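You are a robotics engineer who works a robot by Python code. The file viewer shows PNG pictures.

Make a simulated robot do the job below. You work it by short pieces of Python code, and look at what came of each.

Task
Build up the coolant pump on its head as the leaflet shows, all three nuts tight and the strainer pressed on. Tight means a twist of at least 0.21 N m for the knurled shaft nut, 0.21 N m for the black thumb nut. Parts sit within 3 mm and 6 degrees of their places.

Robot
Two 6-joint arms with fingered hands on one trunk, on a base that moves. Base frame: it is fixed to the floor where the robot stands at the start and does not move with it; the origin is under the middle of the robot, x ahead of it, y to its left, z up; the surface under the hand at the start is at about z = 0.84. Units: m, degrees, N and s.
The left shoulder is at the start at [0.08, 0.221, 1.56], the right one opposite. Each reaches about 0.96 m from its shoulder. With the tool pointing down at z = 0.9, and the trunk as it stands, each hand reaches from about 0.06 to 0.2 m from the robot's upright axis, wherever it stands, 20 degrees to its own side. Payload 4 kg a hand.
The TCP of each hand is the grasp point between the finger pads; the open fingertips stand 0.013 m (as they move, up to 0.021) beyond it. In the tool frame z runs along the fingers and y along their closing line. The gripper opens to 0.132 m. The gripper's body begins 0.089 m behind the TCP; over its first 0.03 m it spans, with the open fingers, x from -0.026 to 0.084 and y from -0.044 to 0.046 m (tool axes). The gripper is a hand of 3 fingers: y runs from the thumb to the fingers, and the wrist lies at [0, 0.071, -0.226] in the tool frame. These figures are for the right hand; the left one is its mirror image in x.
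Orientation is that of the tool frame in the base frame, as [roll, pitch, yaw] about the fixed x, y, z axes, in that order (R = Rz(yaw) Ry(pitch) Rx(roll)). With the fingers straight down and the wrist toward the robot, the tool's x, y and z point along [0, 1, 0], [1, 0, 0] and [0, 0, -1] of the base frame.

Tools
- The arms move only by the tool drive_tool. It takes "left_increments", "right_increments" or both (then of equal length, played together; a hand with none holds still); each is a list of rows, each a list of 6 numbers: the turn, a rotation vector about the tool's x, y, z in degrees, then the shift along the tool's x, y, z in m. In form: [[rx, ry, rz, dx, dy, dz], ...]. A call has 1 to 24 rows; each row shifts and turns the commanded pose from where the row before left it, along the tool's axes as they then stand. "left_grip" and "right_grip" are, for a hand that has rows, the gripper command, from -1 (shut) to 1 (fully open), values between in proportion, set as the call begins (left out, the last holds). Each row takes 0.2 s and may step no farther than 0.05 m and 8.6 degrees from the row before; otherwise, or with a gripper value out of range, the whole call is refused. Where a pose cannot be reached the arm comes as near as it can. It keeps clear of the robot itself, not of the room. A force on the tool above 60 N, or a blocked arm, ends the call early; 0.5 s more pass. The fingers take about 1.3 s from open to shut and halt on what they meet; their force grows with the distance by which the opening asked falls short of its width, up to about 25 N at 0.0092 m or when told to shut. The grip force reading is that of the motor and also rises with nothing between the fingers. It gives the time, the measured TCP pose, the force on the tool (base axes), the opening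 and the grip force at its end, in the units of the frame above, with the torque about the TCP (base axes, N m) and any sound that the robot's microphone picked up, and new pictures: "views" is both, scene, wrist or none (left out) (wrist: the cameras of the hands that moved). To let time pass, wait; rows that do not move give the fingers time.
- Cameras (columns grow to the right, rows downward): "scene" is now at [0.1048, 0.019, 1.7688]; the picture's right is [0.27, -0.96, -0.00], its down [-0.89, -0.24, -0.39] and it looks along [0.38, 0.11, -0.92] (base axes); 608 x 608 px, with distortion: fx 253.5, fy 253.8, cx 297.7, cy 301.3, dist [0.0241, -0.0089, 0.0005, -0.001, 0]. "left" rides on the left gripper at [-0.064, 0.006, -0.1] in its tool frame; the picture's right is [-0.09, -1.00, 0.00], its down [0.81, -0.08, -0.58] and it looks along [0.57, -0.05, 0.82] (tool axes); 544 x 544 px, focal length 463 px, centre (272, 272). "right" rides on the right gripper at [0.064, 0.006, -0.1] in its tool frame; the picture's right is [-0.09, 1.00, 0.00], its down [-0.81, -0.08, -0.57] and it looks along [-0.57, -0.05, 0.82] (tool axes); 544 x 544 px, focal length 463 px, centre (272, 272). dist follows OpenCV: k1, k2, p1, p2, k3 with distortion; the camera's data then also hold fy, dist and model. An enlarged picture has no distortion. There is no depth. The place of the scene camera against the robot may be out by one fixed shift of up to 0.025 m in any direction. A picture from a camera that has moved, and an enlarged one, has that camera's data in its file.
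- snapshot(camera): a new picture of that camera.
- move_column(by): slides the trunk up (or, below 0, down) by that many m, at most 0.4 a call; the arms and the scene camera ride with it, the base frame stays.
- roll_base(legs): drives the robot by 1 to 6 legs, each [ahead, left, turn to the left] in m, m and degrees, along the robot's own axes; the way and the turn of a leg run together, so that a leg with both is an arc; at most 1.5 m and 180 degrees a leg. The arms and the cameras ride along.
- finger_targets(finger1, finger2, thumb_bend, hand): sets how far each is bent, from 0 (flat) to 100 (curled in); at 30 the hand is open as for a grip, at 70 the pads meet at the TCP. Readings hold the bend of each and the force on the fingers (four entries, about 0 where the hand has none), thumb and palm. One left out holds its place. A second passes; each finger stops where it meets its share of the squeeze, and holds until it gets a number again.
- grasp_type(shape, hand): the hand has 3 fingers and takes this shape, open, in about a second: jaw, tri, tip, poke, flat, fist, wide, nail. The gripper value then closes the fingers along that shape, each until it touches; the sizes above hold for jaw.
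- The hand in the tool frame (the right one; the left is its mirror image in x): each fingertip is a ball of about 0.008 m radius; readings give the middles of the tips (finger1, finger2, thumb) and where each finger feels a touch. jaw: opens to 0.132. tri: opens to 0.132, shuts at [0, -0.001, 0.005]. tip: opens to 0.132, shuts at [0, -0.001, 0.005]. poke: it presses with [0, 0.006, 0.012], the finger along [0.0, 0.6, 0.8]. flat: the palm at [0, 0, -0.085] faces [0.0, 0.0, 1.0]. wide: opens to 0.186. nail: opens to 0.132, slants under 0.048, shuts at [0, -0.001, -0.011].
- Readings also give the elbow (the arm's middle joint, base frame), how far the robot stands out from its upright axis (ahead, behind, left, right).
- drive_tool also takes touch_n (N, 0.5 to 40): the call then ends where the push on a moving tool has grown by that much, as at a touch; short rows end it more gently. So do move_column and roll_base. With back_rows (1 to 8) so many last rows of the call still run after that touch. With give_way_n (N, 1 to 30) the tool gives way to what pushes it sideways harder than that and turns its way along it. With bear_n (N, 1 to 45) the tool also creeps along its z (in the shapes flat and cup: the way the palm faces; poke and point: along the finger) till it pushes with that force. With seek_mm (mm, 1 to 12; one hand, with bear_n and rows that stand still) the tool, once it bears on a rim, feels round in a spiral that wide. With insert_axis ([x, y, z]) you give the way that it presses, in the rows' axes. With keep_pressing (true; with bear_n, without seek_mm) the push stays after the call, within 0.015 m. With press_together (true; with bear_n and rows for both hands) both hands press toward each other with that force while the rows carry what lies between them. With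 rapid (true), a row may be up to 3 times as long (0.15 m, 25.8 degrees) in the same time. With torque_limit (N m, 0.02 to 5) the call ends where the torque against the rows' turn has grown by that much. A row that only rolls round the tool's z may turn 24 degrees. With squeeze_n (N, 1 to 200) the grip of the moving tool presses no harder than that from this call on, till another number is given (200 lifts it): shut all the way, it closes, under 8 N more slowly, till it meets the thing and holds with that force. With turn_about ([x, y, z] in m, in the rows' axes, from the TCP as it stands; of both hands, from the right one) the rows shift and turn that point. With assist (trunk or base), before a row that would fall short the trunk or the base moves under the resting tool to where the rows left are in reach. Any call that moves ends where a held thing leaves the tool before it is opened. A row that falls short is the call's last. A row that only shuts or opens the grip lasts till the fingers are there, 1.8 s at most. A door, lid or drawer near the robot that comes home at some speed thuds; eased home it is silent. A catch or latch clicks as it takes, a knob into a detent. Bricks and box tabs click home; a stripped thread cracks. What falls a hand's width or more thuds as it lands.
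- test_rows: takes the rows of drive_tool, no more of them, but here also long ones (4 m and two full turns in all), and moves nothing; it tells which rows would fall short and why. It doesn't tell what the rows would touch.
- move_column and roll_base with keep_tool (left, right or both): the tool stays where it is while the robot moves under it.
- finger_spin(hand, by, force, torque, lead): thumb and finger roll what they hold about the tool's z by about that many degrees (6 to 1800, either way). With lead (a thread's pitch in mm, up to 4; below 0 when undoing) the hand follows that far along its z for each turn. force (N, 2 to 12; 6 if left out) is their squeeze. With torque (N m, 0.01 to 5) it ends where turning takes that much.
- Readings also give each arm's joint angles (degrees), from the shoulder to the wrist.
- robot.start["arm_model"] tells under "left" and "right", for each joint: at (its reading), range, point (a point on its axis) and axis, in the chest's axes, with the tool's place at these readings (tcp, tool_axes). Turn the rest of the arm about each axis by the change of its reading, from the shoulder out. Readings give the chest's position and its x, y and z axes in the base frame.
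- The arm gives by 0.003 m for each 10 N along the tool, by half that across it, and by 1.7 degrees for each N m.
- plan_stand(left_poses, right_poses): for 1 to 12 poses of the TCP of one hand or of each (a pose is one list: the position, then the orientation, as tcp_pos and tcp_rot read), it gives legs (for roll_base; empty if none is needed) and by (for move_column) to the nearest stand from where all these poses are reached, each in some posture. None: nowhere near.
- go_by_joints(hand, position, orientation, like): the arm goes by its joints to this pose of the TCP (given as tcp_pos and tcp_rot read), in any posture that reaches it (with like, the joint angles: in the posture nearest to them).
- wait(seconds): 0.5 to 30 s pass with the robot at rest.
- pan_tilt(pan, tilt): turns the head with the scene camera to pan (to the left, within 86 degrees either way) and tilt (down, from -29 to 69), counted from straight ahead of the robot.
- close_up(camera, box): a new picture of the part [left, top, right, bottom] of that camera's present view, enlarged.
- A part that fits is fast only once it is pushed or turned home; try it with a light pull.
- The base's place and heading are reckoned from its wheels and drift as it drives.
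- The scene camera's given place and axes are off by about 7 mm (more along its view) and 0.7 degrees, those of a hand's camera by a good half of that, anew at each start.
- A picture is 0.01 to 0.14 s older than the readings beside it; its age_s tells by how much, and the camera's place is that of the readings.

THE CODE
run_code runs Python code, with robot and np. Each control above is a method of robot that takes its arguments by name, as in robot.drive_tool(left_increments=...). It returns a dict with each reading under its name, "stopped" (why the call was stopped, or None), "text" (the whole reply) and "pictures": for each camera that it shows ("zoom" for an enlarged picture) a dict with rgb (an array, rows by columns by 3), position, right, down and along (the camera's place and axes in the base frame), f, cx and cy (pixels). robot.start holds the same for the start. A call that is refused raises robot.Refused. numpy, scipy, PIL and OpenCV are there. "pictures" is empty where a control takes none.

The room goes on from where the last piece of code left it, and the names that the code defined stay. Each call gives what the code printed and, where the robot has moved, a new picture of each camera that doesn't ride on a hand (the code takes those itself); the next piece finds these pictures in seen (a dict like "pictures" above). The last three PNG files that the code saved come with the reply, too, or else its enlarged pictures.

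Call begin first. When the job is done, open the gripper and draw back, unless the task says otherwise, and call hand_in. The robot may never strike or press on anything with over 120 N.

Request:
begin()

```text
The code runs in /workdir/runs/start0.
time_s: 0.0
left_tcp_pos: [0.6052, 0.2206, 0.9862]
left_tcp_rot: [151.3, -0.1, 90.1]
left_contact_force: [-0.1, 0.6, -0.6]
left_wrist_torque: [0.01, -0.01, 0.0]
left_gripper_width: 0.1317
left_gripper_force: 0.0
left_shape: jaw
left_bend: [30.0, 30.0, 30.0]
left_finger forces: [0.1, 0.0, 0.1, 0.0, 0.0, 0.0]
left_fingertips: [[-0.0128, 0.0736, 0.005], [0.0119, 0.0741, 0.0051], [0.0001, -0.0747, 0.0037]]
left_joint angles: [0.0, 14.8, 0.0, 83.8, 0.0, -109.8, 0.0]
left_elbow: [0.2125, 0.2245, 1.2057]
right_tcp_pos: [0.6365, -0.2447, 0.9852]
right_tcp_rot: [-179.9, 0.0, 90.0]
right_contact_force: [-0.6, -0.6, -0.4]
right_wrist_torque: [-0.04, 0.0, 0.05]
right_gripper_width: 0.1321
right_gripper_force: 0.1
right_shape: jaw
right_bend: [30.0, 30.0, 30.0]
right_finger forces: [0.0, 0.1, 0.0, 0.0, 0.0, 0.1]
right_fingertips: [[0.0124, 0.0736, 0.0049], [-0.0114, 0.074, 0.0053], [-0.0002, -0.0751, 0.0039]]
right_joint angles: [2.2, 47.1, 0.0, 28.9, -1.6, -115.9, -2.4]
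right_elbow: [0.3824, -0.2318, 1.3332]
trunk travel left (down, up): [-0.813, 0.027]
robot x, y, heading: [-0.0041, -0.0009, 0.0]
stands out: [0.763, 0.29, 0.292, 0.295]
chest position: [0.0053, -0.0006, 1.5607]
chest axes: [[1.0, 0.0, -0.0033], [0.0, 1.0, 0.0001], [0.0033, -0.0001, 1.0]]
head pan, tilt: [15.4, 66.7]
at 0 s; pictures: scene
```

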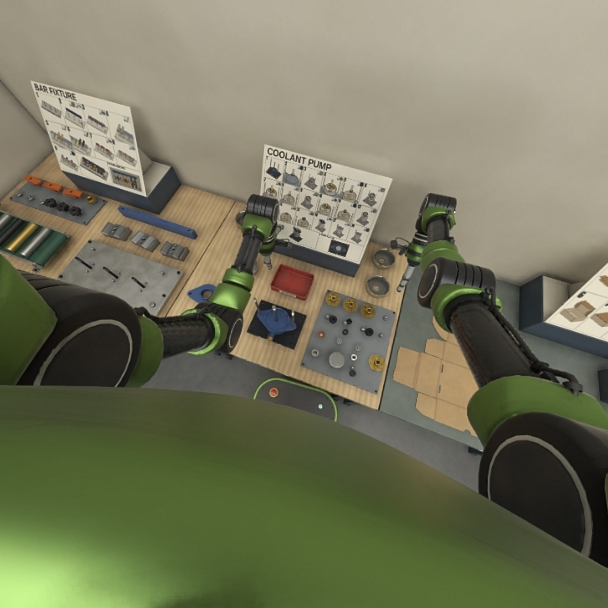

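```python
import json
print({k:(v if k not in('pictures','arm_model','text') else '...') for k,v in robot.start.items()})
print(robot.start['arm_model'])
p=robot.start['pictures']['scene']
print({k:v for k,v in p.items() if k!='rgb'})
from PIL import Image
r=robot.close_up(camera='scene',box=[255,135,400,280])
print(r['text'])
Image.fromarray(r['pictures']['zoom']['rgb']).save('leaf.png')
print(r['pictures']['zoom']['rgb'].shape)
r=robot.close_up(camera='scene',box=[240,240,410,410])
Image.fromarray(r['pictures']['zoom']['rgb']).save('parts.png')
```

```text
{'stopped': None, 'text': '...', 'time_s': 0.0, 'left_tcp_pos': [0.6052, 0.2206, 0.9862], 'left_tcp_rot': [151.3, -0.1, 90.1], 'left_contact_force': [-0.1, 0.6, -0.6], 'left_wrist_torque': [0.01, -0.01, 0.0], 'left_gripper_width': 0.1317, 'left_gripper_force': 0.0, 'left_shape': 'jaw', 'left_bend': [30.0, 30.0, 30.0], 'left_finger forces': [0.1, 0.0, 0.1, 0.0, 0.0, 0.0], 'left_fingertips': [[-0.0128, 0.0736, 0.005], [0.0119, 0.0741, 0.0051], [0.0001, -0.0747, 0.0037]], 'left_joint angles': [0.0, 14.8, 0.0, 83.8, 0.0, -109.8, 0.0], 'left_elbow': [0.2125, 0.2245, 1.2057], 'right_tcp_pos': [0.6365, -0.2447, 0.9852], 'right_tcp_rot': [-179.9, 0.0, 90.0], 'right_contact_force': [-0.6, -0.6, -0.4], 'right_wrist_torque': [-0.04, 0.0, 0.05], 'right_gripper_width': 0.1321, 'right_gripper_force': 0.1, 'right_shape': 'jaw', 'right_bend': [30.0, 30.0, 30.0], 'right_finger forces': [0.0, 0.1, 0.0, 0.0, 0.0, 0.1], 'right_fingertips': [[0.0124, 0.0736, 0.0049], [-0.0114, 0.074, 0.0053], [-0.0002, -0.0751, 0.0039]], 'right_joint angles': [2.2, 47.1, 0.0, 28.9, -1.6, -115.9, -2.4], 'right_elbow': [0.3824, -0.2318, 1.3332], 'trunk travel left (down, up)': [-0.813, 0.027], 'robot x, y, heading': [-0.0041, -0.0009, 0.0], 'stands out':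 [0.763, 0.29, 0.292, 0.295], 'chest position': [0.0053, -0.0006, 1.5607], 'chest axes': [[1.0, 0.0, -0.0033], [0.0, 1.0, 0.0001], [0.0033, -0.0001, 1.0]], 'head pan, tilt': [15.4, 66.7], 'pictures': '...', 'arm_model': '...'}
{'left': {'at': [0.0, 14.75, 0.0, 83.84, 0.0, -109.82, 0.0], 'range': [[-107.0, 107.0], [-66.0, 124.0], [0.0, 0.0], [2.0, 147.0], [-164.0, 164.0], [-115.0, 115.0], [-172.0, 172.0]], 'point': [[0.0746, 0.2209, 0.104], [0.0749, 0.2209, 0.0004], [0.1039, 0.2209, -0.1083], [0.2083, 0.2209, -0.3522], [0.3222, 0.2209, -0.373], [0.552, 0.2209, -0.3375], [0.5386, 0.2209, -0.4062]], 'axis': [[-0.0033, 0.0001, 1.0], [0.0, -1.0, 0.0001], [0.0, 0.0, 0.0], [0.0, -1.0, 0.0001], [-0.9883, 0.0, -0.1526], [0.0, -1.0, 0.0], [0.1915, 0.0, 0.9815]], 'slides': [False, False, False, False, False, False, False], 'tcp': [0.5994, 0.2209, -0.5691], 'tool_axes': [[0.0, 1.0, 0.0], [0.875, 0.0, 0.4842], [0.4842, 0.0, -0.875]]}, 'right': {'at': [2.18, 47.12, 0.0, 28.92, -1.56, -115.9, -2.36], 'range': [[-107.0, 107.0], [-66.0, 124.0], [0.0, 0.0], [2.0, 147.0], [-164.0, 164.0], [-115.0, 115.0], [-172.0, 172.0]], 'point': [[0.0746, -0.2207, 0.104], [0.0749, -0.2207, 0.0004], [0.1575, -0.2239, -0.0759], [0.376, -0.2322, -0.226], [0.4732, -0.2359, -0.2889], [0.6989, -0.2445, -0.3443], [0.6542, -0.2445, -0.3981]], 'axis': [[0.0033, -0.0001, -1.0], [-0.0381, -0.9993, -0.0001], [0.0, 0.0, 0.0], [-0.0381, -0.9993, -0.0001], [0.9705, -0.037, -0.2381], [-0.0316, -0.9992, 0.0263], [-0.6389, 0.0, -0.7693]], 'slides': [False, False, False, False, False, False, False], 'tcp': [0.6294, -0.2445, -0.5702], 'tool_axes': [[0.0, 1.0, 0.0], [1.0, 0.0, 0.0051], [0.0051, 0.0, -1.0]]}}
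{'position': array([0.1048, 0.019 , 1.7688]), 'right': array([ 2.664e-01, -9.639e-01, -9.000e-04]), 'down': array([-0.8866, -0.2447, -0.3925]), 'along': array([ 0.3781,  0.1054, -0.9197]), 'f': 253.5, 'cx': 297.7, 'cy': 301.3, 'fy': 253.8, 'dist': array([ 0.0241, -0.0089,  0.0005, -0.001 ,  0.    ]), 'model': 'radial', 'age_s': 0.019}
4.20 times; it has an f, cx and cy of its own
(608, 608, 3)
at 0 s; pictures: leaf.png, parts.png
```

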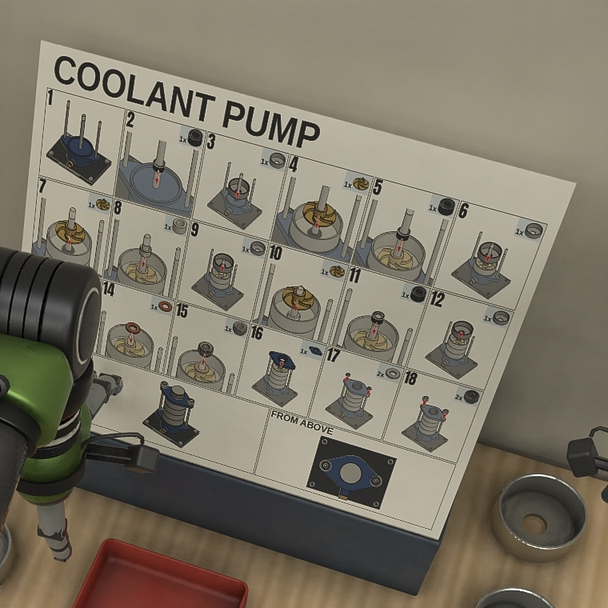

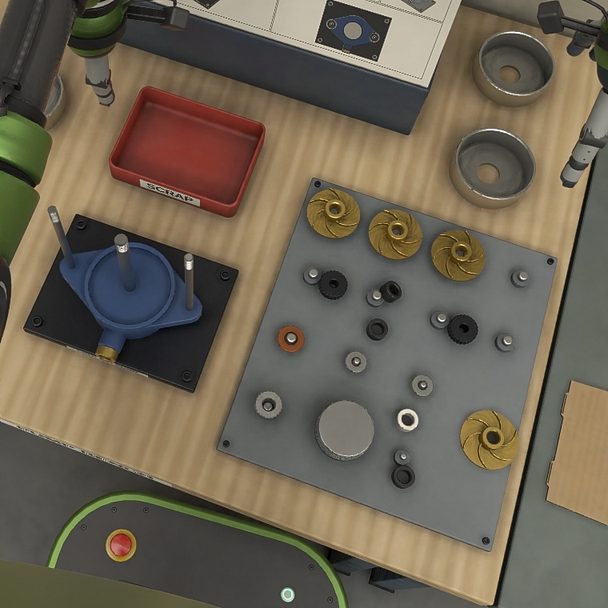

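```python
import cv2
from scipy.spatial.transform import Rotation as Rot
def save(rgb,name,scale=1):
    im=Image.fromarray(rgb)
    if scale!=1: im=im.resize((int(im.width*scale),int(im.height*scale)),Image.LANCZOS)
    im.save(name)
def zoom(cam,box,name=None,scale=1):
    r=robot.close_up(camera=cam,box=[int(b) for b in box]); p=r['pictures']['zoom']
    if name: save(p['rgb'],name,scale)
    return p
def snap(cam,name=None,scale=1):
    r=robot.snapshot(camera=cam); p=r['pictures'][cam]
    if name: save(p['rgb'],name,scale)
    return p
a=snap('left'); b=snap('right')
save(np.hstack([a['rgb'],b['rgb']]),'hands.png')
zoom('scene',[170,230,280,340],'z1.png',1.5)
zoom('scene',[300,280,400,400],'z2.png',1.7)
```

```text
at 0 s; pictures: hands.png, z1.png, z2.png
```

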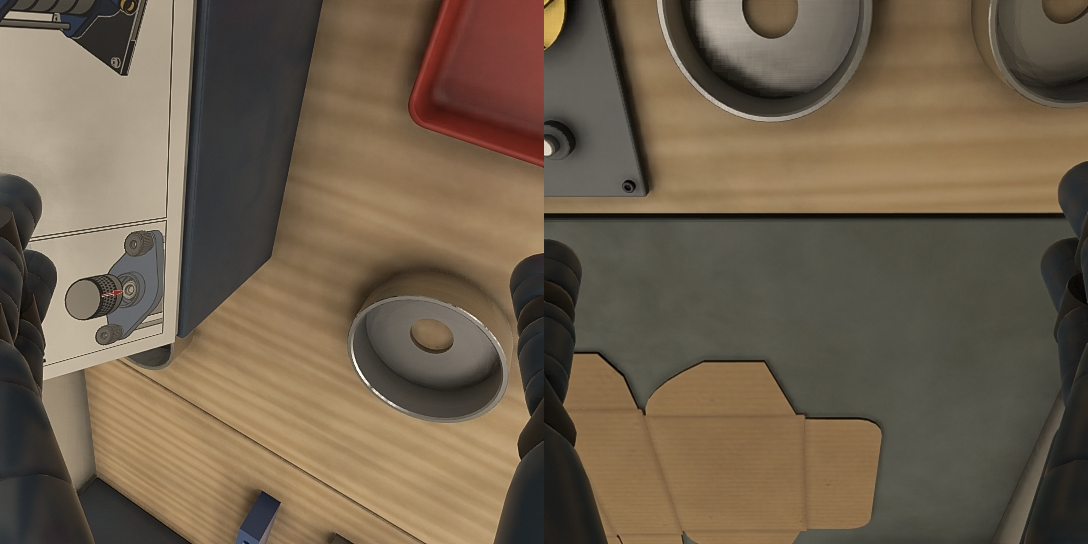

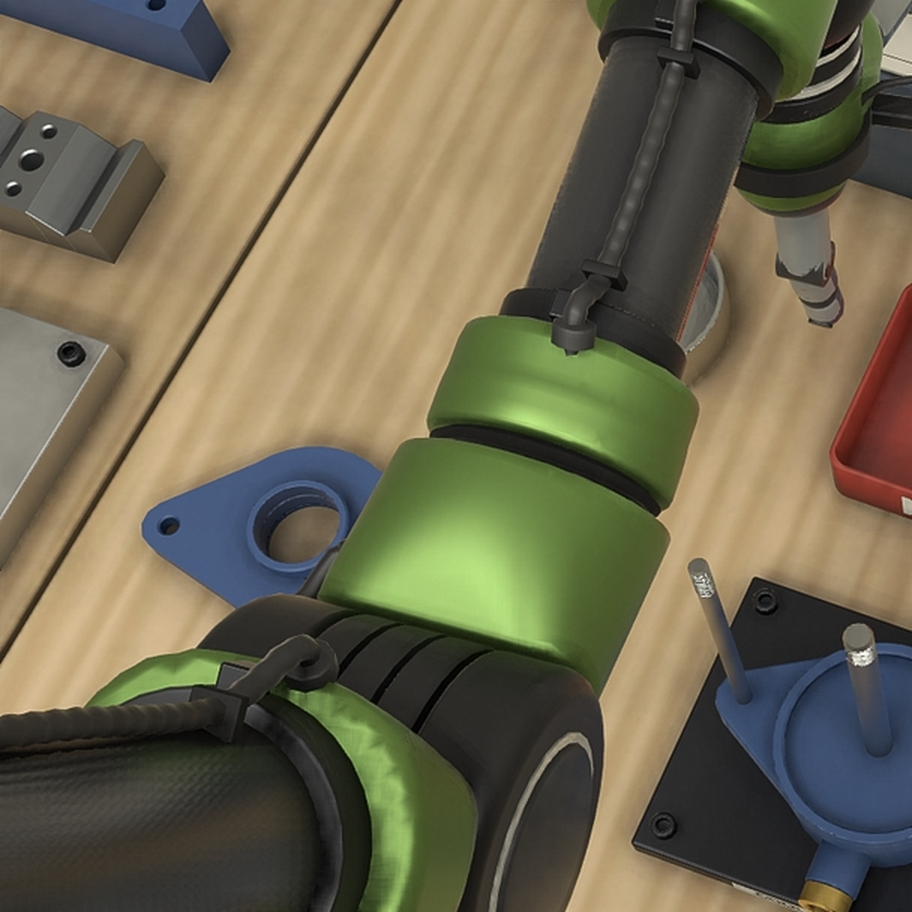

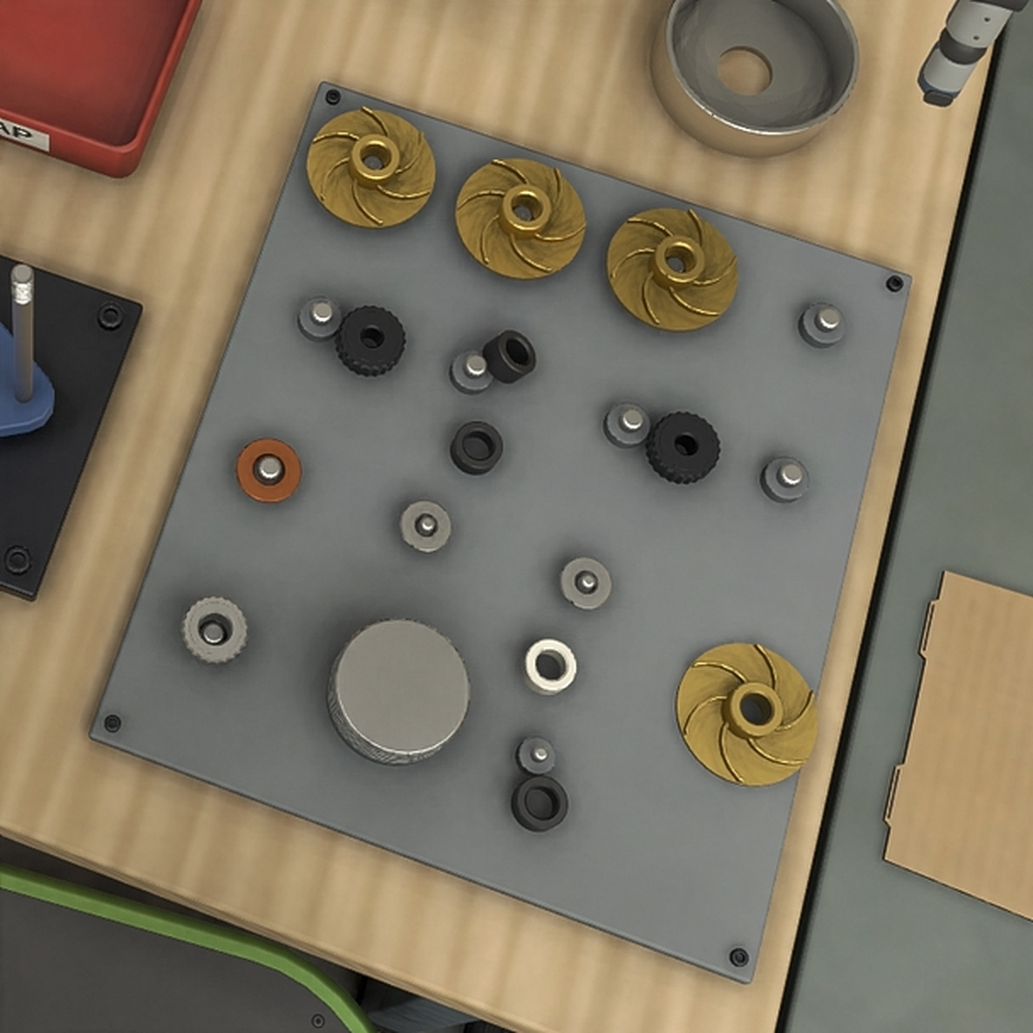

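```python
S={'r':robot.start}
def upd(r):
    if 'left_tcp_pos' in r: S['r']=r
    return r
def pose(h):
    r=S['r']; return np.array(r[h+'_tcp_pos'],float), Rot.from_euler('xyz',r[h+'_tcp_rot'],degrees=True).as_matrix()
def eul(R): return Rot.from_matrix(R).as_euler('xyz',degrees=True)
def RE(e): return Rot.from_euler('xyz',e,degrees=True).as_matrix()
def Rz(a): return Rot.from_euler('z',a,degrees=True).as_matrix()
def Rx(a): return Rot.from_euler('x',a,degrees=True).as_matrix()
def Ry(a): return Rot.from_euler('y',a,degrees=True).as_matrix()
DOWN=np.array([[0,1,0],[1,0,0],[0,0,-1]],float)
def down(yaw=0): return Rz(yaw)@DOWN
def mkrows(p0,R0,p1,R1,step=0.035,astep=7,n=None):
    p1=np.array(p1,float)
    rv=Rot.from_matrix(R0.T@R1).as_rotvec()
    if n is None: n=max(1,int(np.ceil(np.linalg.norm(p1-p0)/step)),int(np.ceil(np.degrees(np.linalg.norm(rv))/astep)))
    rows=[];R=R0.copy()
    for i in range(n):
        rows.append([float(x) for x in list(np.degrees(rv/n))+list(R.T@((p1-p0)/n))])
        R=R@Rot.from_rotvec(rv/n).as_matrix()
    return rows
def brief(r,h):
    print(h,'t',r.get('time_s'),'pos',r[h+'_tcp_pos'],'rot',r[h+'_tcp_rot'],'F',r[h+'_contact_force'],'T',r[h+'_wrist_torque'],'w',r[h+'_gripper_width'],'gf',r[h+'_gripper_force'],'stop',r['stopped'], {k:v for k,v in r.items() if 'sound' in k})
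def drive(h,rows,grip=None,quiet=False,**kw):
    a={h+'_increments':rows}
    if grip is not None: a[h+'_grip']=float(grip)
    r=upd(robot.drive_tool(**a,**kw))
    if not quiet: brief(r,h)
    return r
def move(h,p,R=None,step=0.035,astep=7,grip=None,quiet=False,**kw):
    p0,R0=pose(h)
    if R is None: R=R0
    if p is None: p=p0
    rows=mkrows(p0,R0,p,R,step,astep)
    while rows:
        r=drive(h,rows[:24],grip=grip,quiet=True,**kw); rows=rows[24:]
        if r['stopped']: break
    if not quiet or r['stopped']: brief(r,h)
    return r
def test(h,p,R=None):
    p0,R0=pose(h)
    if R is None: R=R0
    rows=mkrows(p0,R0,p,R,n=12)
    r=robot.test_rows(**{h+'_increments':rows}); return r['text']
p,R=pose('left')
print(test('left',[0.50,0.42,1.15],R))
r=move('left',[0.56,0.22,1.08])
r=move('left',[0.50,0.45,1.15])
print(r['text'])
```

```text
left hand would fall short: row 3, 4, 5, 6, 7, 8, 9, 10, 11, 12 (row 3: joint 5 at its end (1 is at the shoulder); short by 0.018 m and 0.0 degrees; no clear posture reaches the last pose from here; it does with the base 0.0 m ahead and -0.3 to the left; it does with the tool turned by [19.0, -21.0, 10.0] degrees about the base axes; with assist the robot looks for a place from which the rows are in reach)
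left fingertips at the last pose, as now bent (base frame): [[0.568, 0.409, 1.182], [0.568, 0.433, 1.182], [0.437, 0.421, 1.112]]
left t 1.6 pos [0.5908, 0.2187, 1.0174] rot [151.1, -0.1, 90.0] F [-0.4, -0.6, 1.2] T [-0.06, 0.01, -0.02] w 0.1317 gf 0.1 stop None {}
left t 2.2 pos [0.5887, 0.2208, 1.0186] rot [151.0, -0.2, 90.0] F [0.0, 0.2, 0.1] T [-0.01, -0.01, 0.0] w 0.1317 gf 0.1 stop None {}
time_s: 2.2
left_tcp_pos: [0.5887, 0.2208, 1.0186]
left_tcp_rot: [151.0, -0.2, 90.0]
left_contact_force: [0.0, 0.2, 0.1]
left_wrist_torque: [-0.01, -0.01, 0.0]
left_gripper_width: 0.1317
left_gripper_force: 0.1
left_shape: jaw
left_bend: [30.0, 30.0, 30.0]
left_finger forces: [0.0, 0.1, 0.0, 0.0, 0.0, 0.0]
left_fingertips: [[-0.0128, 0.0736, 0.005], [0.0119, 0.0741, 0.0051], [0.0001, -0.0747, 0.0037]]
left_joint angles: [0.0, 12.4, 0.0, 92.1, -0.1, -115.4, 0.0]
left_elbow: [0.1976, 0.2208, 1.2001]
left hand out of reach, approached as far as the arm can: row 1 (row 1: joint 5 at its end (1 is at the shoulder); short by 0.03 m and 0.0 degrees)
right_tcp_pos: [0.6367, -0.2444, 0.9857]
right_tcp_rot: [-179.8, 0.0, 90.0]
right_contact_force: [0.1, 0.3, -0.1]
right_wrist_torque: [0.05, 0.01, -0.01]
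right_gripper_width: 0.1321
right_gripper_force: 0.0
right_shape: jaw
right_bend: [30.0, 30.0, 30.0]
right_finger forces: [0.0, 0.1, 0.0, 0.0, 0.1, 0.0]
right_fingertips: [[0.0124, 0.0736, 0.0049], [-0.0114, 0.074, 0.0053], [-0.0002, -0.0751, 0.0039]]
right_joint angles: [2.2, 47.4, 0.0, 28.5, -1.5, -115.8, -2.3]
right_elbow: [0.3817, -0.2339, 1.3349]
left joints allow a turn about the tool's z of: [170.0, -170.0]
trunk travel left (down, up): [-0.813, 0.027]
robot x, y, heading: [-0.0041, -0.0009, 0.0]
stands out: [0.763, 0.29, 0.292, 0.295]
chest position: [0.0051, -0.0006, 1.5607]
chest axes: [[1.0, 0.0, -0.0031], [0.0, 1.0, 0.0], [0.0031, 0.0, 1.0]]
head pan, tilt: [15.4, 66.7]
at 2 s; pictures: scene
```

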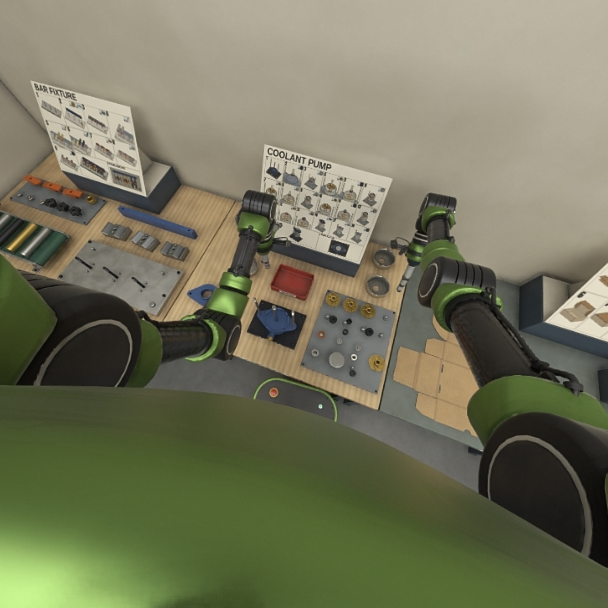

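```python
from scipy.optimize import least_squares
AM=robot.start['arm_model']
JI=[0,1,3,4,5,6]
def fk_chest(h,q,full=False):
    m=AM[h]; R=np.eye(3); t=np.zeros(3); pts=[]
    for i in range(7):
        a=np.array(m['axis'][i]); 
        if np.linalg.norm(a)<0.5: pts.append(R@np.array(m['point'][i])+t); continue
        a=a/np.linalg.norm(a); c=np.array(m['point'][i])
        pts.append(R@c+t)
        Ri=Rot.from_rotvec(a*np.radians(q[i]-m['at'][i])).as_matrix()
        t=t+R@(c-Ri@c); R=R@Ri
    p=R@np.array(m['tcp'])+t; Rt=R@np.array(m['tool_axes']).T
    return (p,Rt,pts) if full else (p,Rt)
def chest():
    r=S['r']; return np.array(r['chest position']), np.array(r['chest axes']).T
def fk(h,q,dz=0):
    c,C=chest(); p,R=fk_chest(h,q); return c+C@p+[0,0,dz], C@R
for h in('left','right'):
    p,R=fk(h,S['r'][h+'_joint angles']); print(p,eul(R),pose(h)[0],eul(pose(h)[1]))
def ik(h,p,R,q0=None,dc=(0,0,0),tries=1):
    lo=np.array([AM[h]['range'][i][0] for i in JI]); hi=np.array([AM[h]['range'][i][1] for i in JI])
    c,C=chest(); c=c+np.array(dc); pc=C.T@(np.array(p)-c); Rc=C.T@R
    def f(x):
        q=np.zeros(7); q[JI]=x; pp,RR=fk_chest(h,q)
        return np.r_[(pp-pc)*1000, np.degrees(Rot.from_matrix(Rc.T@RR).as_rotvec())*3]
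    if q0 is None: q0=S['r'][h+'_joint angles']
    sols=[]; rng=np.random.default_rng(0)
    for k in range(tries):
        x0=np.clip(np.array(q0,float)[JI],lo+.1,hi-.1) if k==0 else rng.uniform(lo,hi)*np.array([.4,.6,1,1,1,1])
        x0=np.clip(x0,lo+.1,hi-.1)
        s=least_squares(f,x0,bounds=(lo,hi),max_nfev=60)
        e=np.linalg.norm(s.fun); q=np.zeros(7); q[JI]=s.x
        if tries==1: return q,e
        if e<2 and not any(np.abs(q-z).max()<2 for z in sols): sols.append(q)
    return sols
def ray(pic,u,v):
    if 'dist' in pic and pic['dist'] is not None and np.any(pic['dist']):
        K=np.array([[pic['f'],0,pic['cx']],[0,pic.get('fy',pic['f']),pic['cy']],[0,0,1]])
        x,y=cv2.undistortPoints(np.array([[[u,v]]],float),K,np.array(pic['dist'],float))[0,0]
    else: x=(u-pic['cx'])/pic['f']; y=(v-pic['cy'])/pic.get('fy',pic['f'])
    d=np.array(pic['along'])+x*np.array(pic['right'])+y*np.array(pic['down']); return np.array(pic['position']),d/np.linalg.norm(d)
def onz(pic,u,v,z):
    o,d=ray(pic,u,v); return o+d*(z-o[2])/d[2]
def proj(pic,P):
    d=np.array(P)-pic['position']; z=d@pic['along']
    return np.stack([pic['cx']+pic['f']*(d@pic['right'])/z, pic['cy']+pic.get('fy',pic['f'])*(d@pic['down'])/z],-1)
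sc=seen['scene']
np.set_printoptions(precision=4,suppress=True,linewidth=160)
for n,(u,v) in dict(head=(276,321),plateTL=(328,290),plateTR=(395,312),plateBR=(377,394),plateBL=(301,366),cover=(207,294),ring1=(383,259),ring2=(377,286),leafBL=(250,240),leafBR=(355,277)).items():
    print(n,onz(sc,u,v,0.84))
for yaw in (0,45,90,135,160,-45,-90,-135,-160):
    print(yaw,[q.round(0) for q in ik('right',[0.42,0.0,0.98],down(yaw),tries=14)])
```

```text
[0.58625258 0.22071547 1.02020841] [ 1.50888707e+02 -9.67818046e-02  9.00256448e+01] [0.5887 0.2208 1.0186] [151.   -0.2  90. ]
[ 0.63338965 -0.24516697  0.98927876] [ 1.79923210e+02 -2.18355024e-02  8.99220144e+01] [ 0.6367 -0.2444  0.9857] [-179.8    0.    90. ]
head [0.3848 0.1841 0.84  ]
plateTL [0.5673 0.0201 0.84  ]
plateTR [ 0.544  -0.2527  0.84  ]
plateBR [ 0.2261 -0.2291  0.84  ]
plateBL [0.2468 0.0468 0.84  ]
cover [0.4204 0.4853 0.84  ]
ring1 [ 0.7731 -0.174   0.84  ]
ring2 [ 0.6381 -0.1685  0.84  ]
leafBL [0.7147 0.4077 0.84  ]
leafBR [ 0.6554 -0.0746  0.84  ]
0 []
45 []
90 []
135 [array([-43.,   2.,   0.,  97., -40., -96., -97.]), array([-43.,   2.,   0.,  97., 140.,  96.,  83.])]
160 [array([ -42.,   -2.,    0.,  102.,  -35.,  -80., -118.]), array([-42.,  -2.,   0., 102., 145.,  80.,  62.])]
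-45 [array([ -24.,    7.,    0.,   92.,   40., -110.,   79.]), array([ -24.,    7.,    0.,   92., -140.,  110., -101.])]
-90 [array([-24.,  -1.,   0., 101.,  36., -83., 115.]), array([ -24.,   -1.,    0.,  101., -144.,   83.,  -65.])]
-135 [array([-31.,  -7.,   0., 107.,  11., -61., 164.])]
-160 [array([ -36.,   -7.,    0.,  107.,  -11.,  -61., -162.])]
at 2 s; pictures: none, as the robot has not moved
```

```python
def jrows(h,q1,q0=None):
    if q0 is None: q0=np.array(S['r'][h+'_joint angles'],float)
    q1=np.array(q1,float)
    for n in range(1,200):
        P=[fk(h,q0+(q1-q0)*i/n) for i in range(n+1)]
        rows=[mkrows(P[i][0],P[i][1],P[i+1][0],P[i+1][1],n=1)[0] for i in range(n)]
        A=np.array(rows)
        if np.linalg.norm(A[:,:3],axis=1).max()<7.5 and np.linalg.norm(A[:,3:],axis=1).max()<0.04: return rows,np.array([p for p,_ in P])
def jmove(h,q1,**kw):
    rows,P=jrows(h,q1)
    while rows:
        r=drive(h,rows[:24],quiet=True,**kw); rows=rows[24:]
        if r['stopped']: break
    brief(r,h); print(r[h+'_joint angles']); return r
print(ik('left',[0.42,0.52,1.08],down(110),tries=10))
print(fk('left',[35,12,0,92,0,-110,0]))
r=jmove('left',[35,12.4,0,94,0,-112,0])
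```

```text
[]
(array([0.509 , 0.5206, 1.0213]), array([[-0.5736,  0.6791,  0.4582],
       [ 0.8191,  0.4756,  0.3207],
       [-0.0001,  0.5593, -0.829 ]]))
left t 4.6 pos [0.514, 0.525, 1.0337] rot [145.9, 0.1, 124.7] F [0.7, 0.5, 0.0] T [0.02, -0.01, 0.02] w 0.1317 gf 0.1 stop None {}
[35.2, 12.8, 0.0, 93.4, 0.1, -111.9, -0.5]
at 5 s; pictures: scene
```

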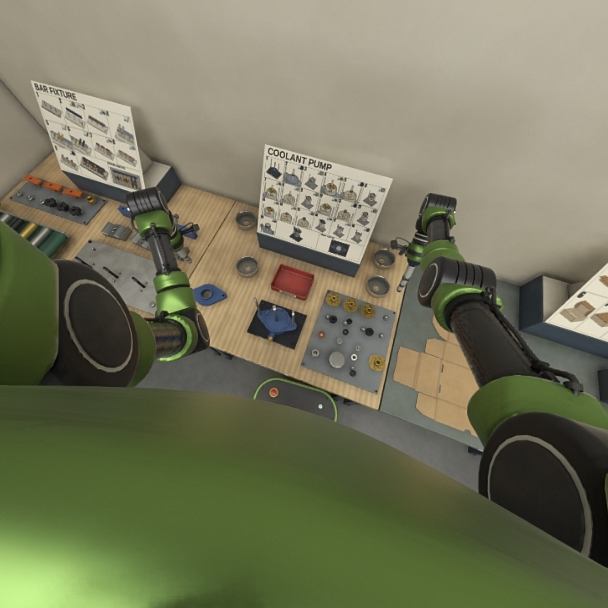

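```python
zoom('scene',[252,152,332,232],'z1.png',1.7)
zoom('scene',[315,165,395,245],'z2.png',1.7)
zoom('scene',[252,190,362,300],'z3.png',1.7)
```

```text
at 5 s; pictures: z1.png, z2.png, z3.png
```

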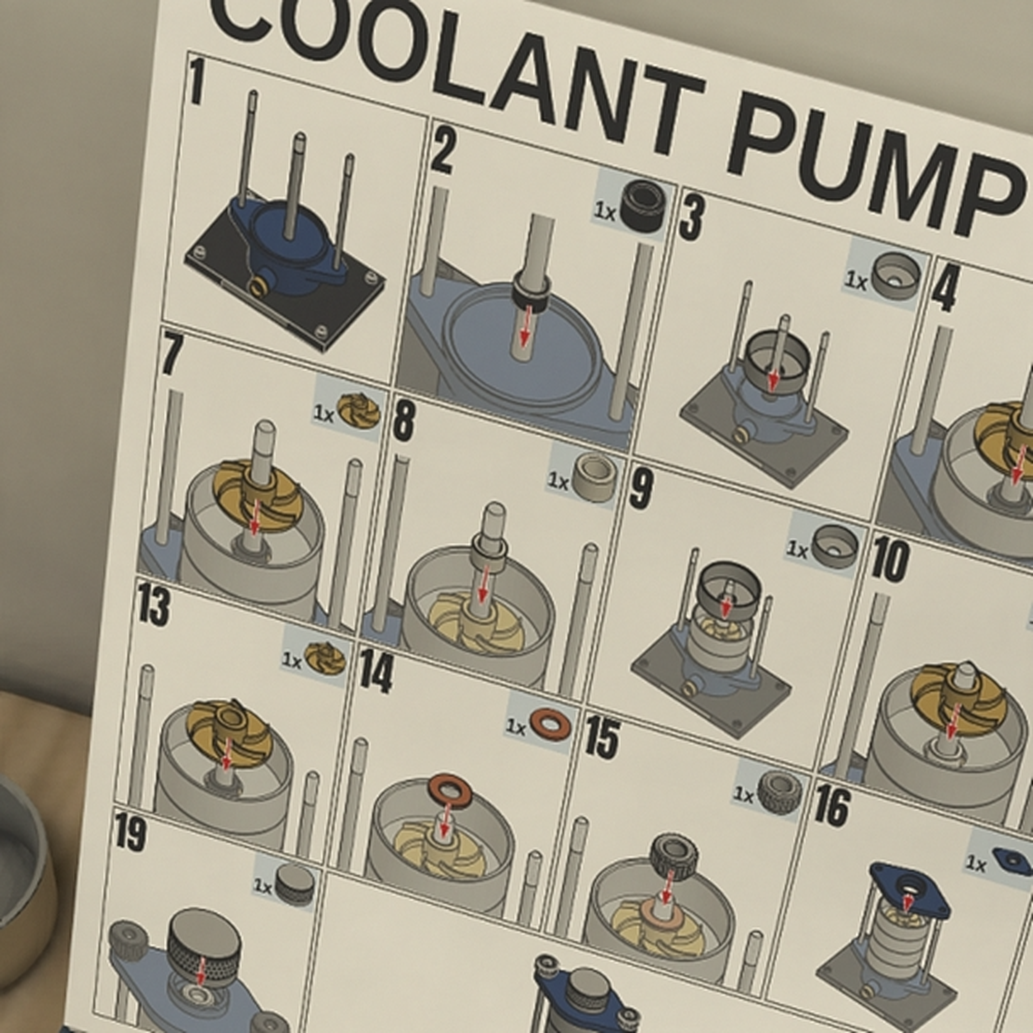

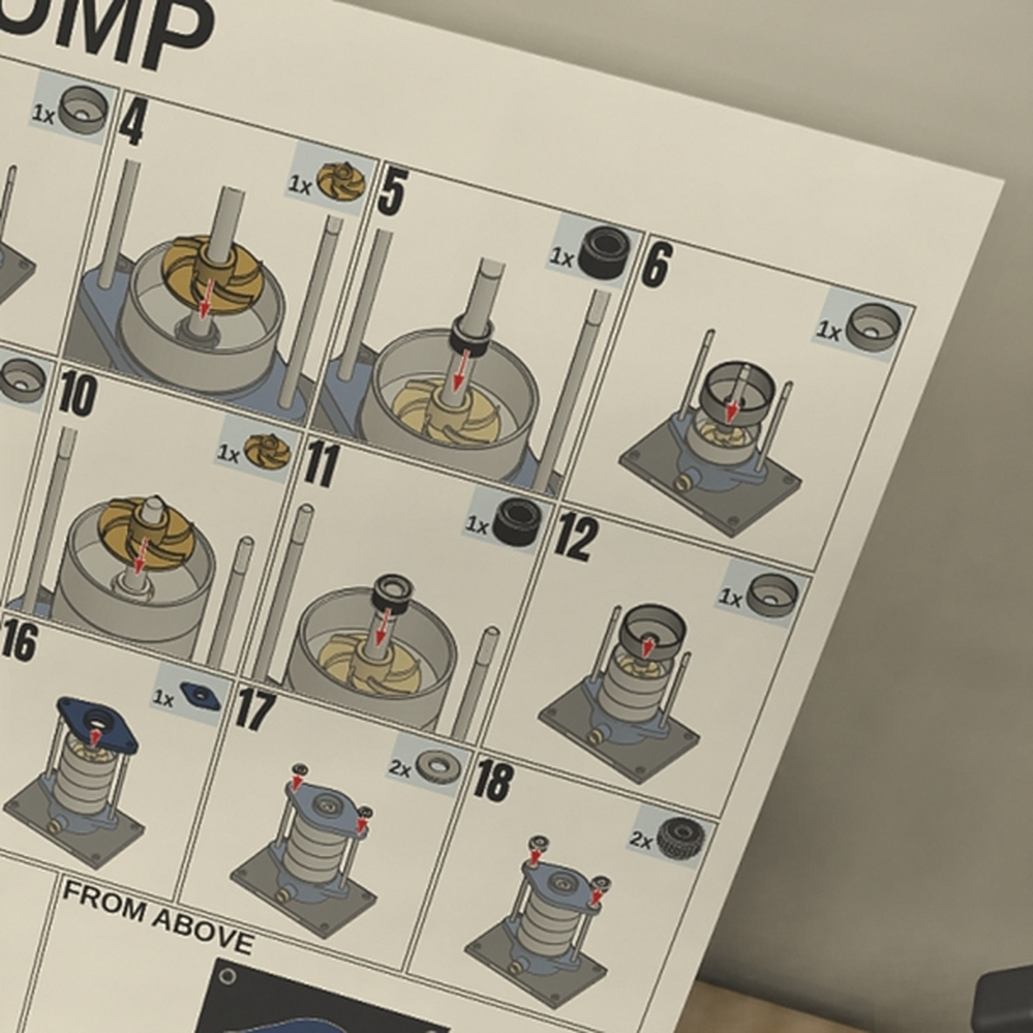

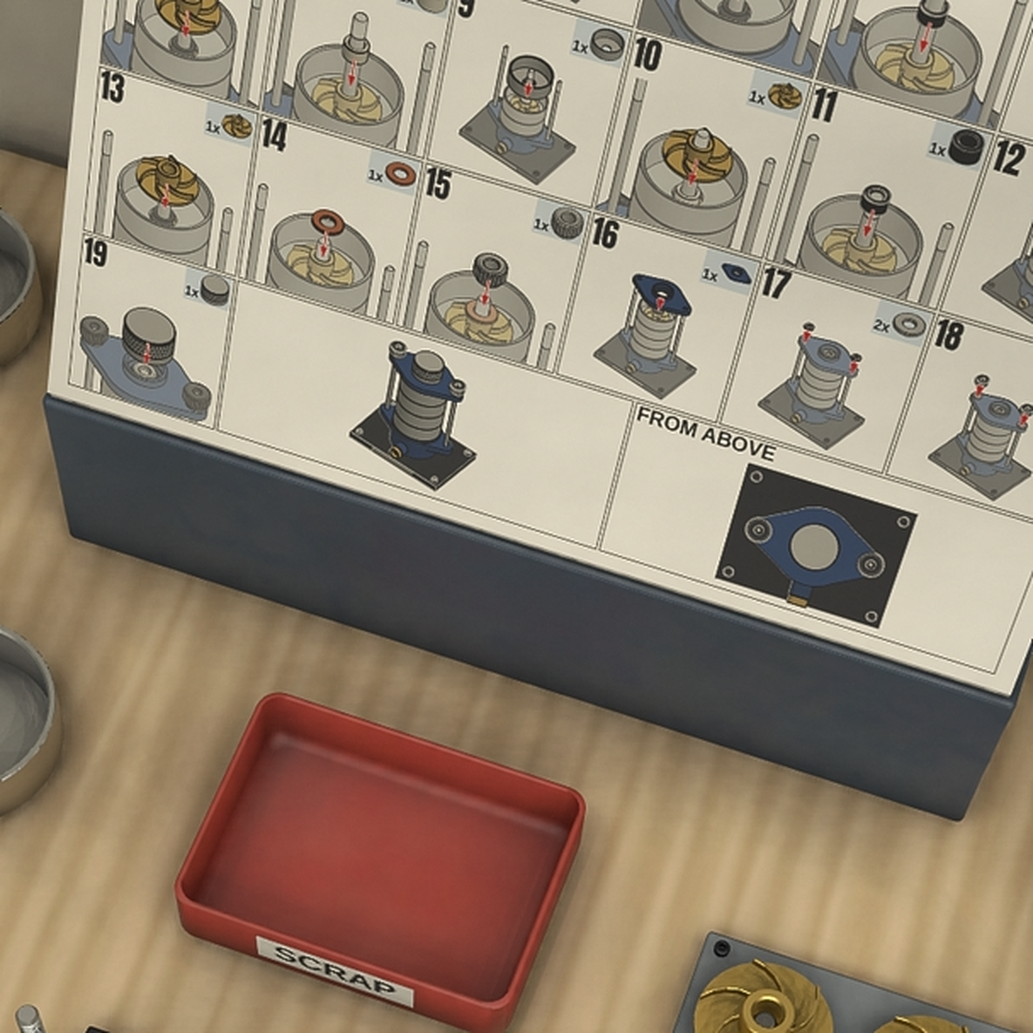

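```python
def _rot(a,deg):
    a=np.array(a,float); a/=np.linalg.norm(a); t=np.radians(deg); K=np.array([[0,-a[2],a[1]],[a[2],0,-a[0]],[-a[1],a[0],0]])
    return np.eye(3)+np.sin(t)*K+(1-np.cos(t))*K@K
def _sub1(a,u,v):
    a=np.array(a)/np.linalg.norm(a); u=u-a*(a@u); v=v-a*(a@v); return np.degrees(np.arctan2(a@np.cross(u,v),u@v))
def wrap(a): return (a+180)%360-180
def aik(h,p,R,dc=(0,0,0),lim=True):
    m=AM[h]; c,C=chest(); c=c+np.array(dc); pc=C.T@(np.array(p)-c); Rc=C.T@R
    P=np.array(m['point']); A=np.array(m['axis']); at=np.array(m['at']); R0=np.array(m['tool_axes']).T
    W0=P[5]; wt=R0.T@(W0-np.array(m['tcp'])); W=pc+Rc@wt
    d0=_sub1(A[0],W0-P[0],W-P[0]); Ra=_rot(A[0],d0); Wl=Ra.T@(W-P[0])+P[0]
    a3=A[3]/np.linalg.norm(A[3]); u=W0-P[3]; v=P[1]-P[3]; u=u-a3*(a3@u); v=v-a3*(a3@v); D=np.linalg.norm(Wl-P[1])
    cs=(u@u+v@v-D*D)/(2*np.linalg.norm(u)*np.linalg.norm(v))
    if abs(cs)>1: return []
    th0=_sub1(a3,u,v); out=[]
    for sg in(1,-1):
        d3=wrap(th0+sg*np.degrees(np.arccos(cs)))
        if not m['range'][3][0]<=at[3]+d3<=m['range'][3][1]: continue
        W1=_rot(A[3],d3)@(W0-P[3])+P[3]; d1=_sub1(A[1],W1-P[1],Wl-P[1])
        Rw=(Ra@_rot(A[1],d1)@_rot(A[3],d3)).T@Rc@R0.T
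        a4,a5,a6=[A[i]/np.linalg.norm(A[i]) for i in(4,5,6)]
        t=Rw@a6
        k=a4@a5; al=(k*(a5@a6)-a4@t)/(k*k-1); be=(k*(a4@t)-a5@a6)/(k*k-1); cr=np.cross(a4,a5)
        g2=(1-al*al-be*be-2*al*be*k)/(cr@cr)
        if g2<0: continue
        for s2 in(1,-1):
            z=al*a4+be*a5+s2*np.sqrt(g2)*cr
            d5=_sub1(a5,a6,z); d4=_sub1(a4,z,t); Rr=(_rot(a4,d4)@_rot(a5,d5)).T@Rw; d6=_sub1(a6,a5,Rr@a5)
            q=wrap(at+np.array([d0,d1,0,d3,d4,d5,d6]))
            rg=np.array(m['range']); mg=np.minimum(q-rg[:,0],rg[:,1]-q)[JI].min()
            if mg>=0 or not lim: out.append((q,mg))
    return out
def best(h,p,R,dc=(0,0,0),sign=-1):
    s=[x for x in aik(h,p,R,dc,lim=False) if x[0][5]*sign>0]
    return max(s,key=lambda x:x[1]) if s else (None,-99)
print(aik('right',*pose('right'),lim=False),S['r']['right_joint angles'])
yaws=list(range(-180,180,15))
print(' '*32,' '.join('%4d'%y for y in yaws))
for h,P in [('right',(0.385,0.184,0.90)),('right',(0.385,0.184,1.06)),('right',(0.27,0.0,0.87)),('right',(0.27,-0.15,0.87)),('right',(0.52,-0.1,0.87)),('right',(0.64,-0.17,0.86)),('right',(0.76,-0.17,0.86)),('right',(0.76,-0.17,1.0)),('left',(0.385,0.184,0.90)),('left',(0.385,0.184,1.06)),('left',(0.42,0.48,0.86)),('left',(0.58,0.38,0.86)),('left',(0.74,0.45,0.86)),('left',(0.4,-0.1,0.87))]:
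    print('%5s %-26s'%(h,P),' '.join('%4d'%best(h,P,down(y))[1] for y in yaws))
zoom('scene',[235,285,315,365],'z1.png',1.7)
zoom('scene',[185,200,295,310],'z2.png',1.7)
zoom('scene',[215,335,295,395],'z3.png',1.7)
```

```text
[(array([   2.1949,   59.2565,    0.    ,    3.5071,   -1.4285, -102.9549,   -2.0283]), np.float64(1.507071518713417)), (array([  2.1949,  59.2565,   0.    ,   3.5071, 178.5755, 102.9666, 177.9681]), np.float64(-14.575527115331056)), (array([   2.1949,   51.0475,    0.    ,   20.7089,   -1.5006, -111.9449,   -2.2686]), np.float64(3.0550943031329467)), (array([  2.1949,  51.0475,   0.    ,  20.7089, 178.5028, 111.9566, 177.7284]), np.float64(-14.50283801137266))] [2.2, 47.4, 0.0, 28.4, -1.6, -115.7, -2.4]
                                 -180 -165 -150 -135 -120 -105  -90  -75  -60  -45  -30  -15    0   15   30   45   60   75   90  105  120  135  150  165
right (0.385, 0.184, 0.9)          47   46   27    4    3   26   45   50   41   32   25   19   14   12   12  -99  -99   12   12   14   18   24   32   40
right (0.385, 0.184, 1.06)         27   32   17    1    0   16   32   28   20   11    3   -4  -11  -17  -22  -24  -24  -22  -17  -11   -4    3   11   19
right (0.27, 0.0, 0.87)            45   45   28    0   13   38   46   45   35   25   16    9    3   -1   -4   -6   -5   -3    0    5   12   20   29   39
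right (0.27, -0.15, 0.87)          31    5   17   32   34   36   34   24   16    9    3   -1   -4   -5   -5   -3    0    4   11   18   27   37   35   33
right (0.52, -0.1, 0.87)           18   -7   17   39   56   47   37   29   22   16   11    8    6    6    6    8   11   15   21   29   37   46   56   40
right (0.64, -0.17, 0.86)           2   12   38   39   32   13  -99  -99  -99  -99  -99  -99  -99  -99  -99  -99  -99  -99  -99  -99   23   35   41   30
right (0.76, -0.17, 0.86)         -99  -99  -99  -99  -99  -99  -99  -99  -99  -99  -99  -99  -99  -99  -99  -99  -99  -99  -99  -99  -99  -99  -99  -99
right (0.76, -0.17, 1.0)           -1    9   32   26  -99  -99  -99  -99  -99  -99  -99  -99  -99  -99  -99  -99  -99  -99  -99  -99  -99   13   31   22
 left (0.385, 0.184, 0.9)           4   29   43   44   34   24   15    7    0   -5   -9  -11  -11   -9   -5    0    6   14   23   33   44   43   30    6
 left (0.385, 0.184, 1.06)          0   15   17   19   13    3   -5  -14  -22  -29  -34  -37  -37  -34  -29  -22  -14   -5    3   12   19   17   15    2
 left (0.42, 0.48, 0.86)           49   30    5    6   30   50   51   42   32   24   17   12    8    5    4    4    5    8   12   18   25   33   42   52
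 left (0.58, 0.38, 0.86)           24   -3   15   39   53   47   41   31  -99  -99  -99  -99  -99  -99  -99  -99  -99  -99  -99   27   38   45   51   46
 left (0.74, 0.45, 0.86)          -99  -99  -99  -99  -99  -99  -99  -99  -99  -99  -99  -99  -99  -99  -99  -99  -99  -99  -99  -99  -99  -99  -99  -99
 left (0.4, -0.1, 0.87)            54   46   37   29   21   15   10    7    6    5    6    7   11   15   21   29   37   46   56   39   17   -7   18   39
at 5 s; pictures: z1.png, z2.png, z3.png
```

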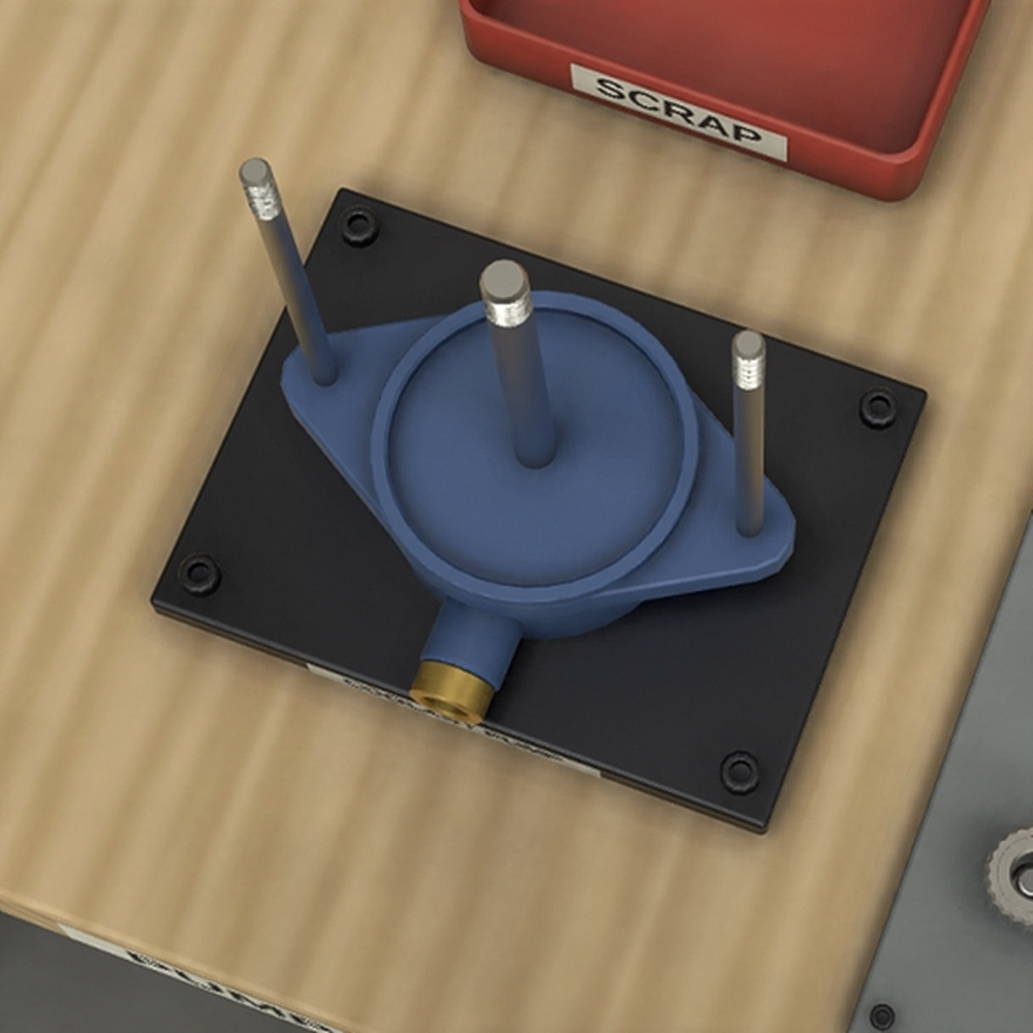

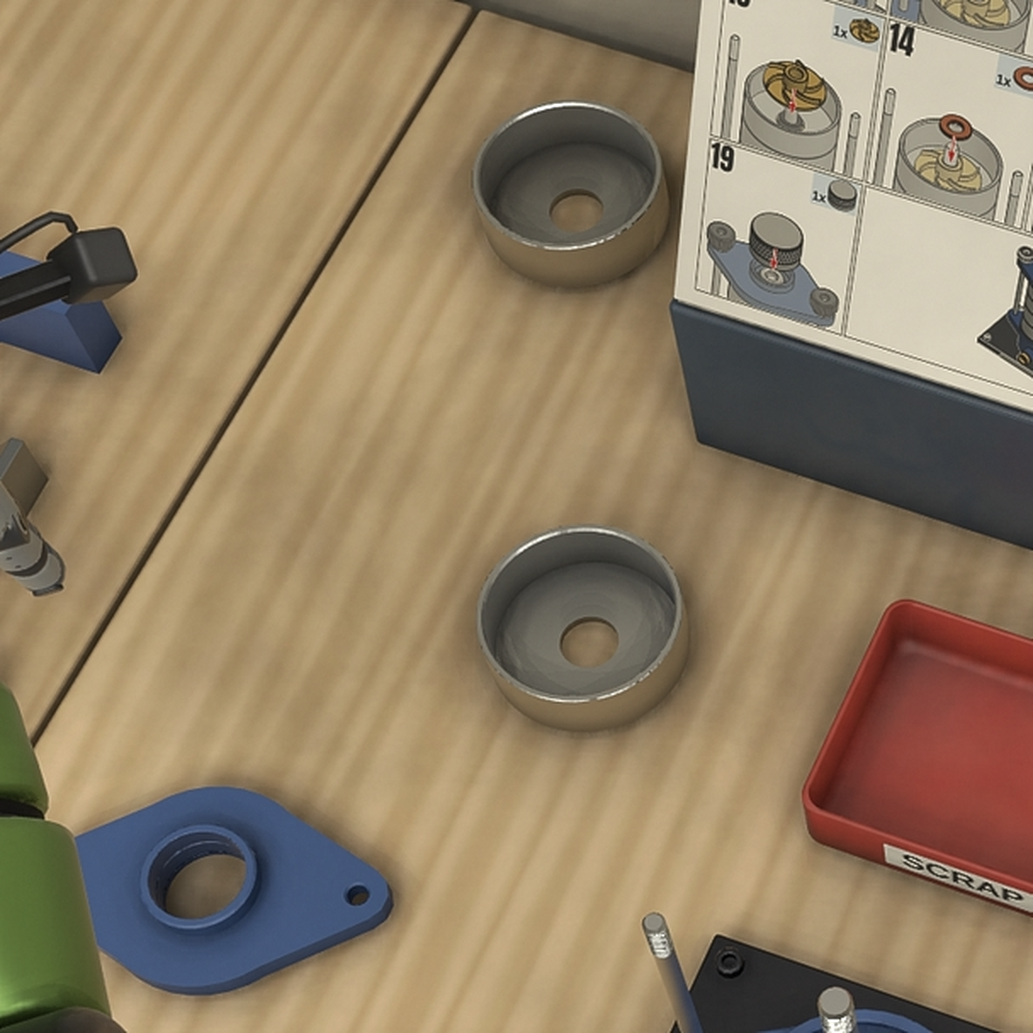

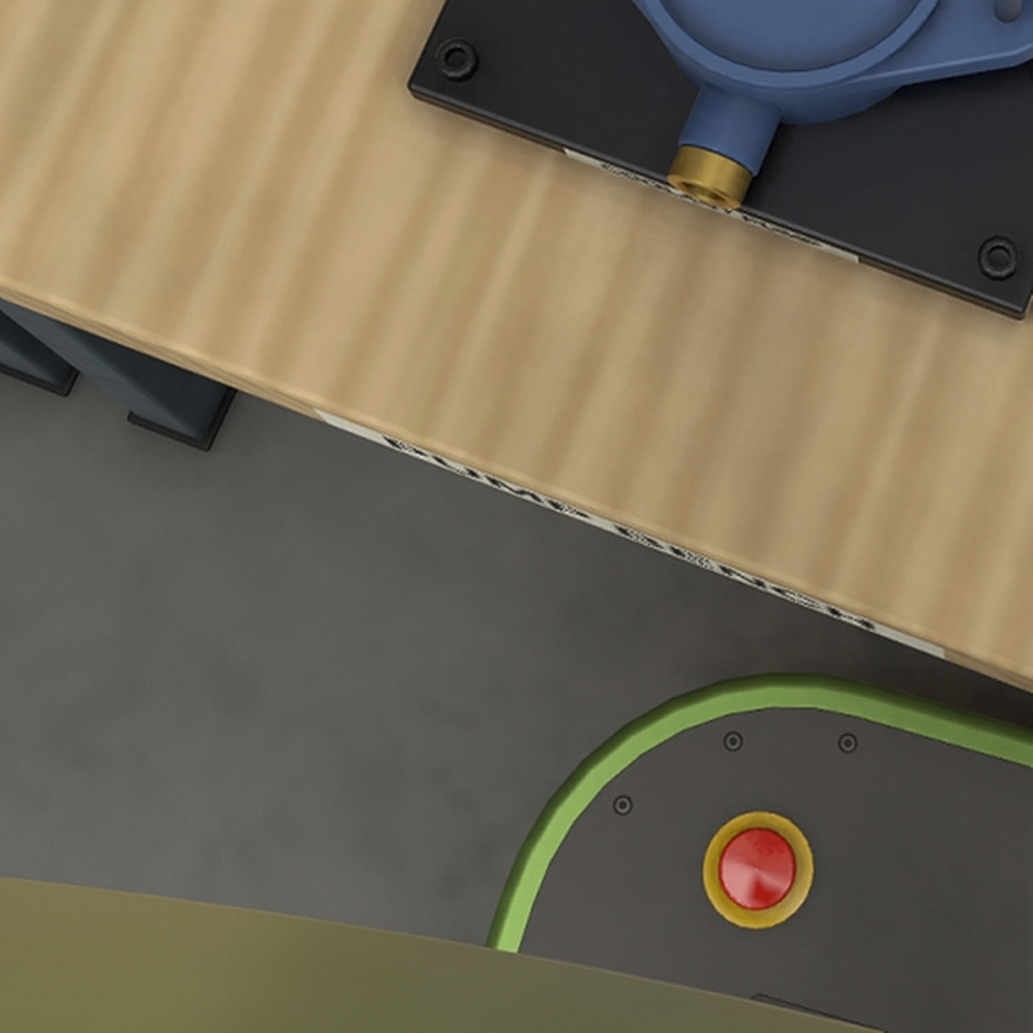

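```python
def chk(h,p,R=None,p0=None,R0=None,n=12,dc=(0,0,0)):
    if p0 is None: p0,R0=pose(h)
    if R is None: R=R0
    rv=Rot.from_matrix(R0.T@R).as_rotvec(); qs=[];ms=[]
    sign=np.sign(S['r'][h+'_joint angles'][5])
    for i in range(1,n+1):
        q,m=best(h,np.array(p0)+(np.array(p)-p0)*i/n,R0@Rot.from_rotvec(rv*i/n).as_matrix(),dc,sign)
        ms.append(m); qs.append(q)
    jump=max([np.abs(a-b).max() for a,b in zip(qs[:-1],qs[1:]) if a is not None and b is not None]+[0])
    return round(min(ms),1),round(jump,1),(None if qs[-1] is None else qs[-1].round(0))
print(chk('right',[0.56,-0.245,0.985],down(-90)))
print(test('right',[0.56,-0.245,0.985],down(-90)))
```

```text
(np.float64(-4.8), np.float64(7.9), array([  11.,   17.,    0.,   79.,   40., -102.,   85.]))
right hand would fall short: row 1, 2, 3, 4, 5, 6, 7, 8 (row 1: joint 5 at its end (1 is at the shoulder); short by 0.005 m and 4.0 degrees; another posture of the arm reaches the last pose; with assist the robot looks for a place from which the rows are in reach)
right fingertips at the last pose, as now bent (base frame): [[0.569, -0.319, 0.981], [0.545, -0.319, 0.981], [0.557, -0.17, 0.982]]
at 5 s; pictures: scene
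```

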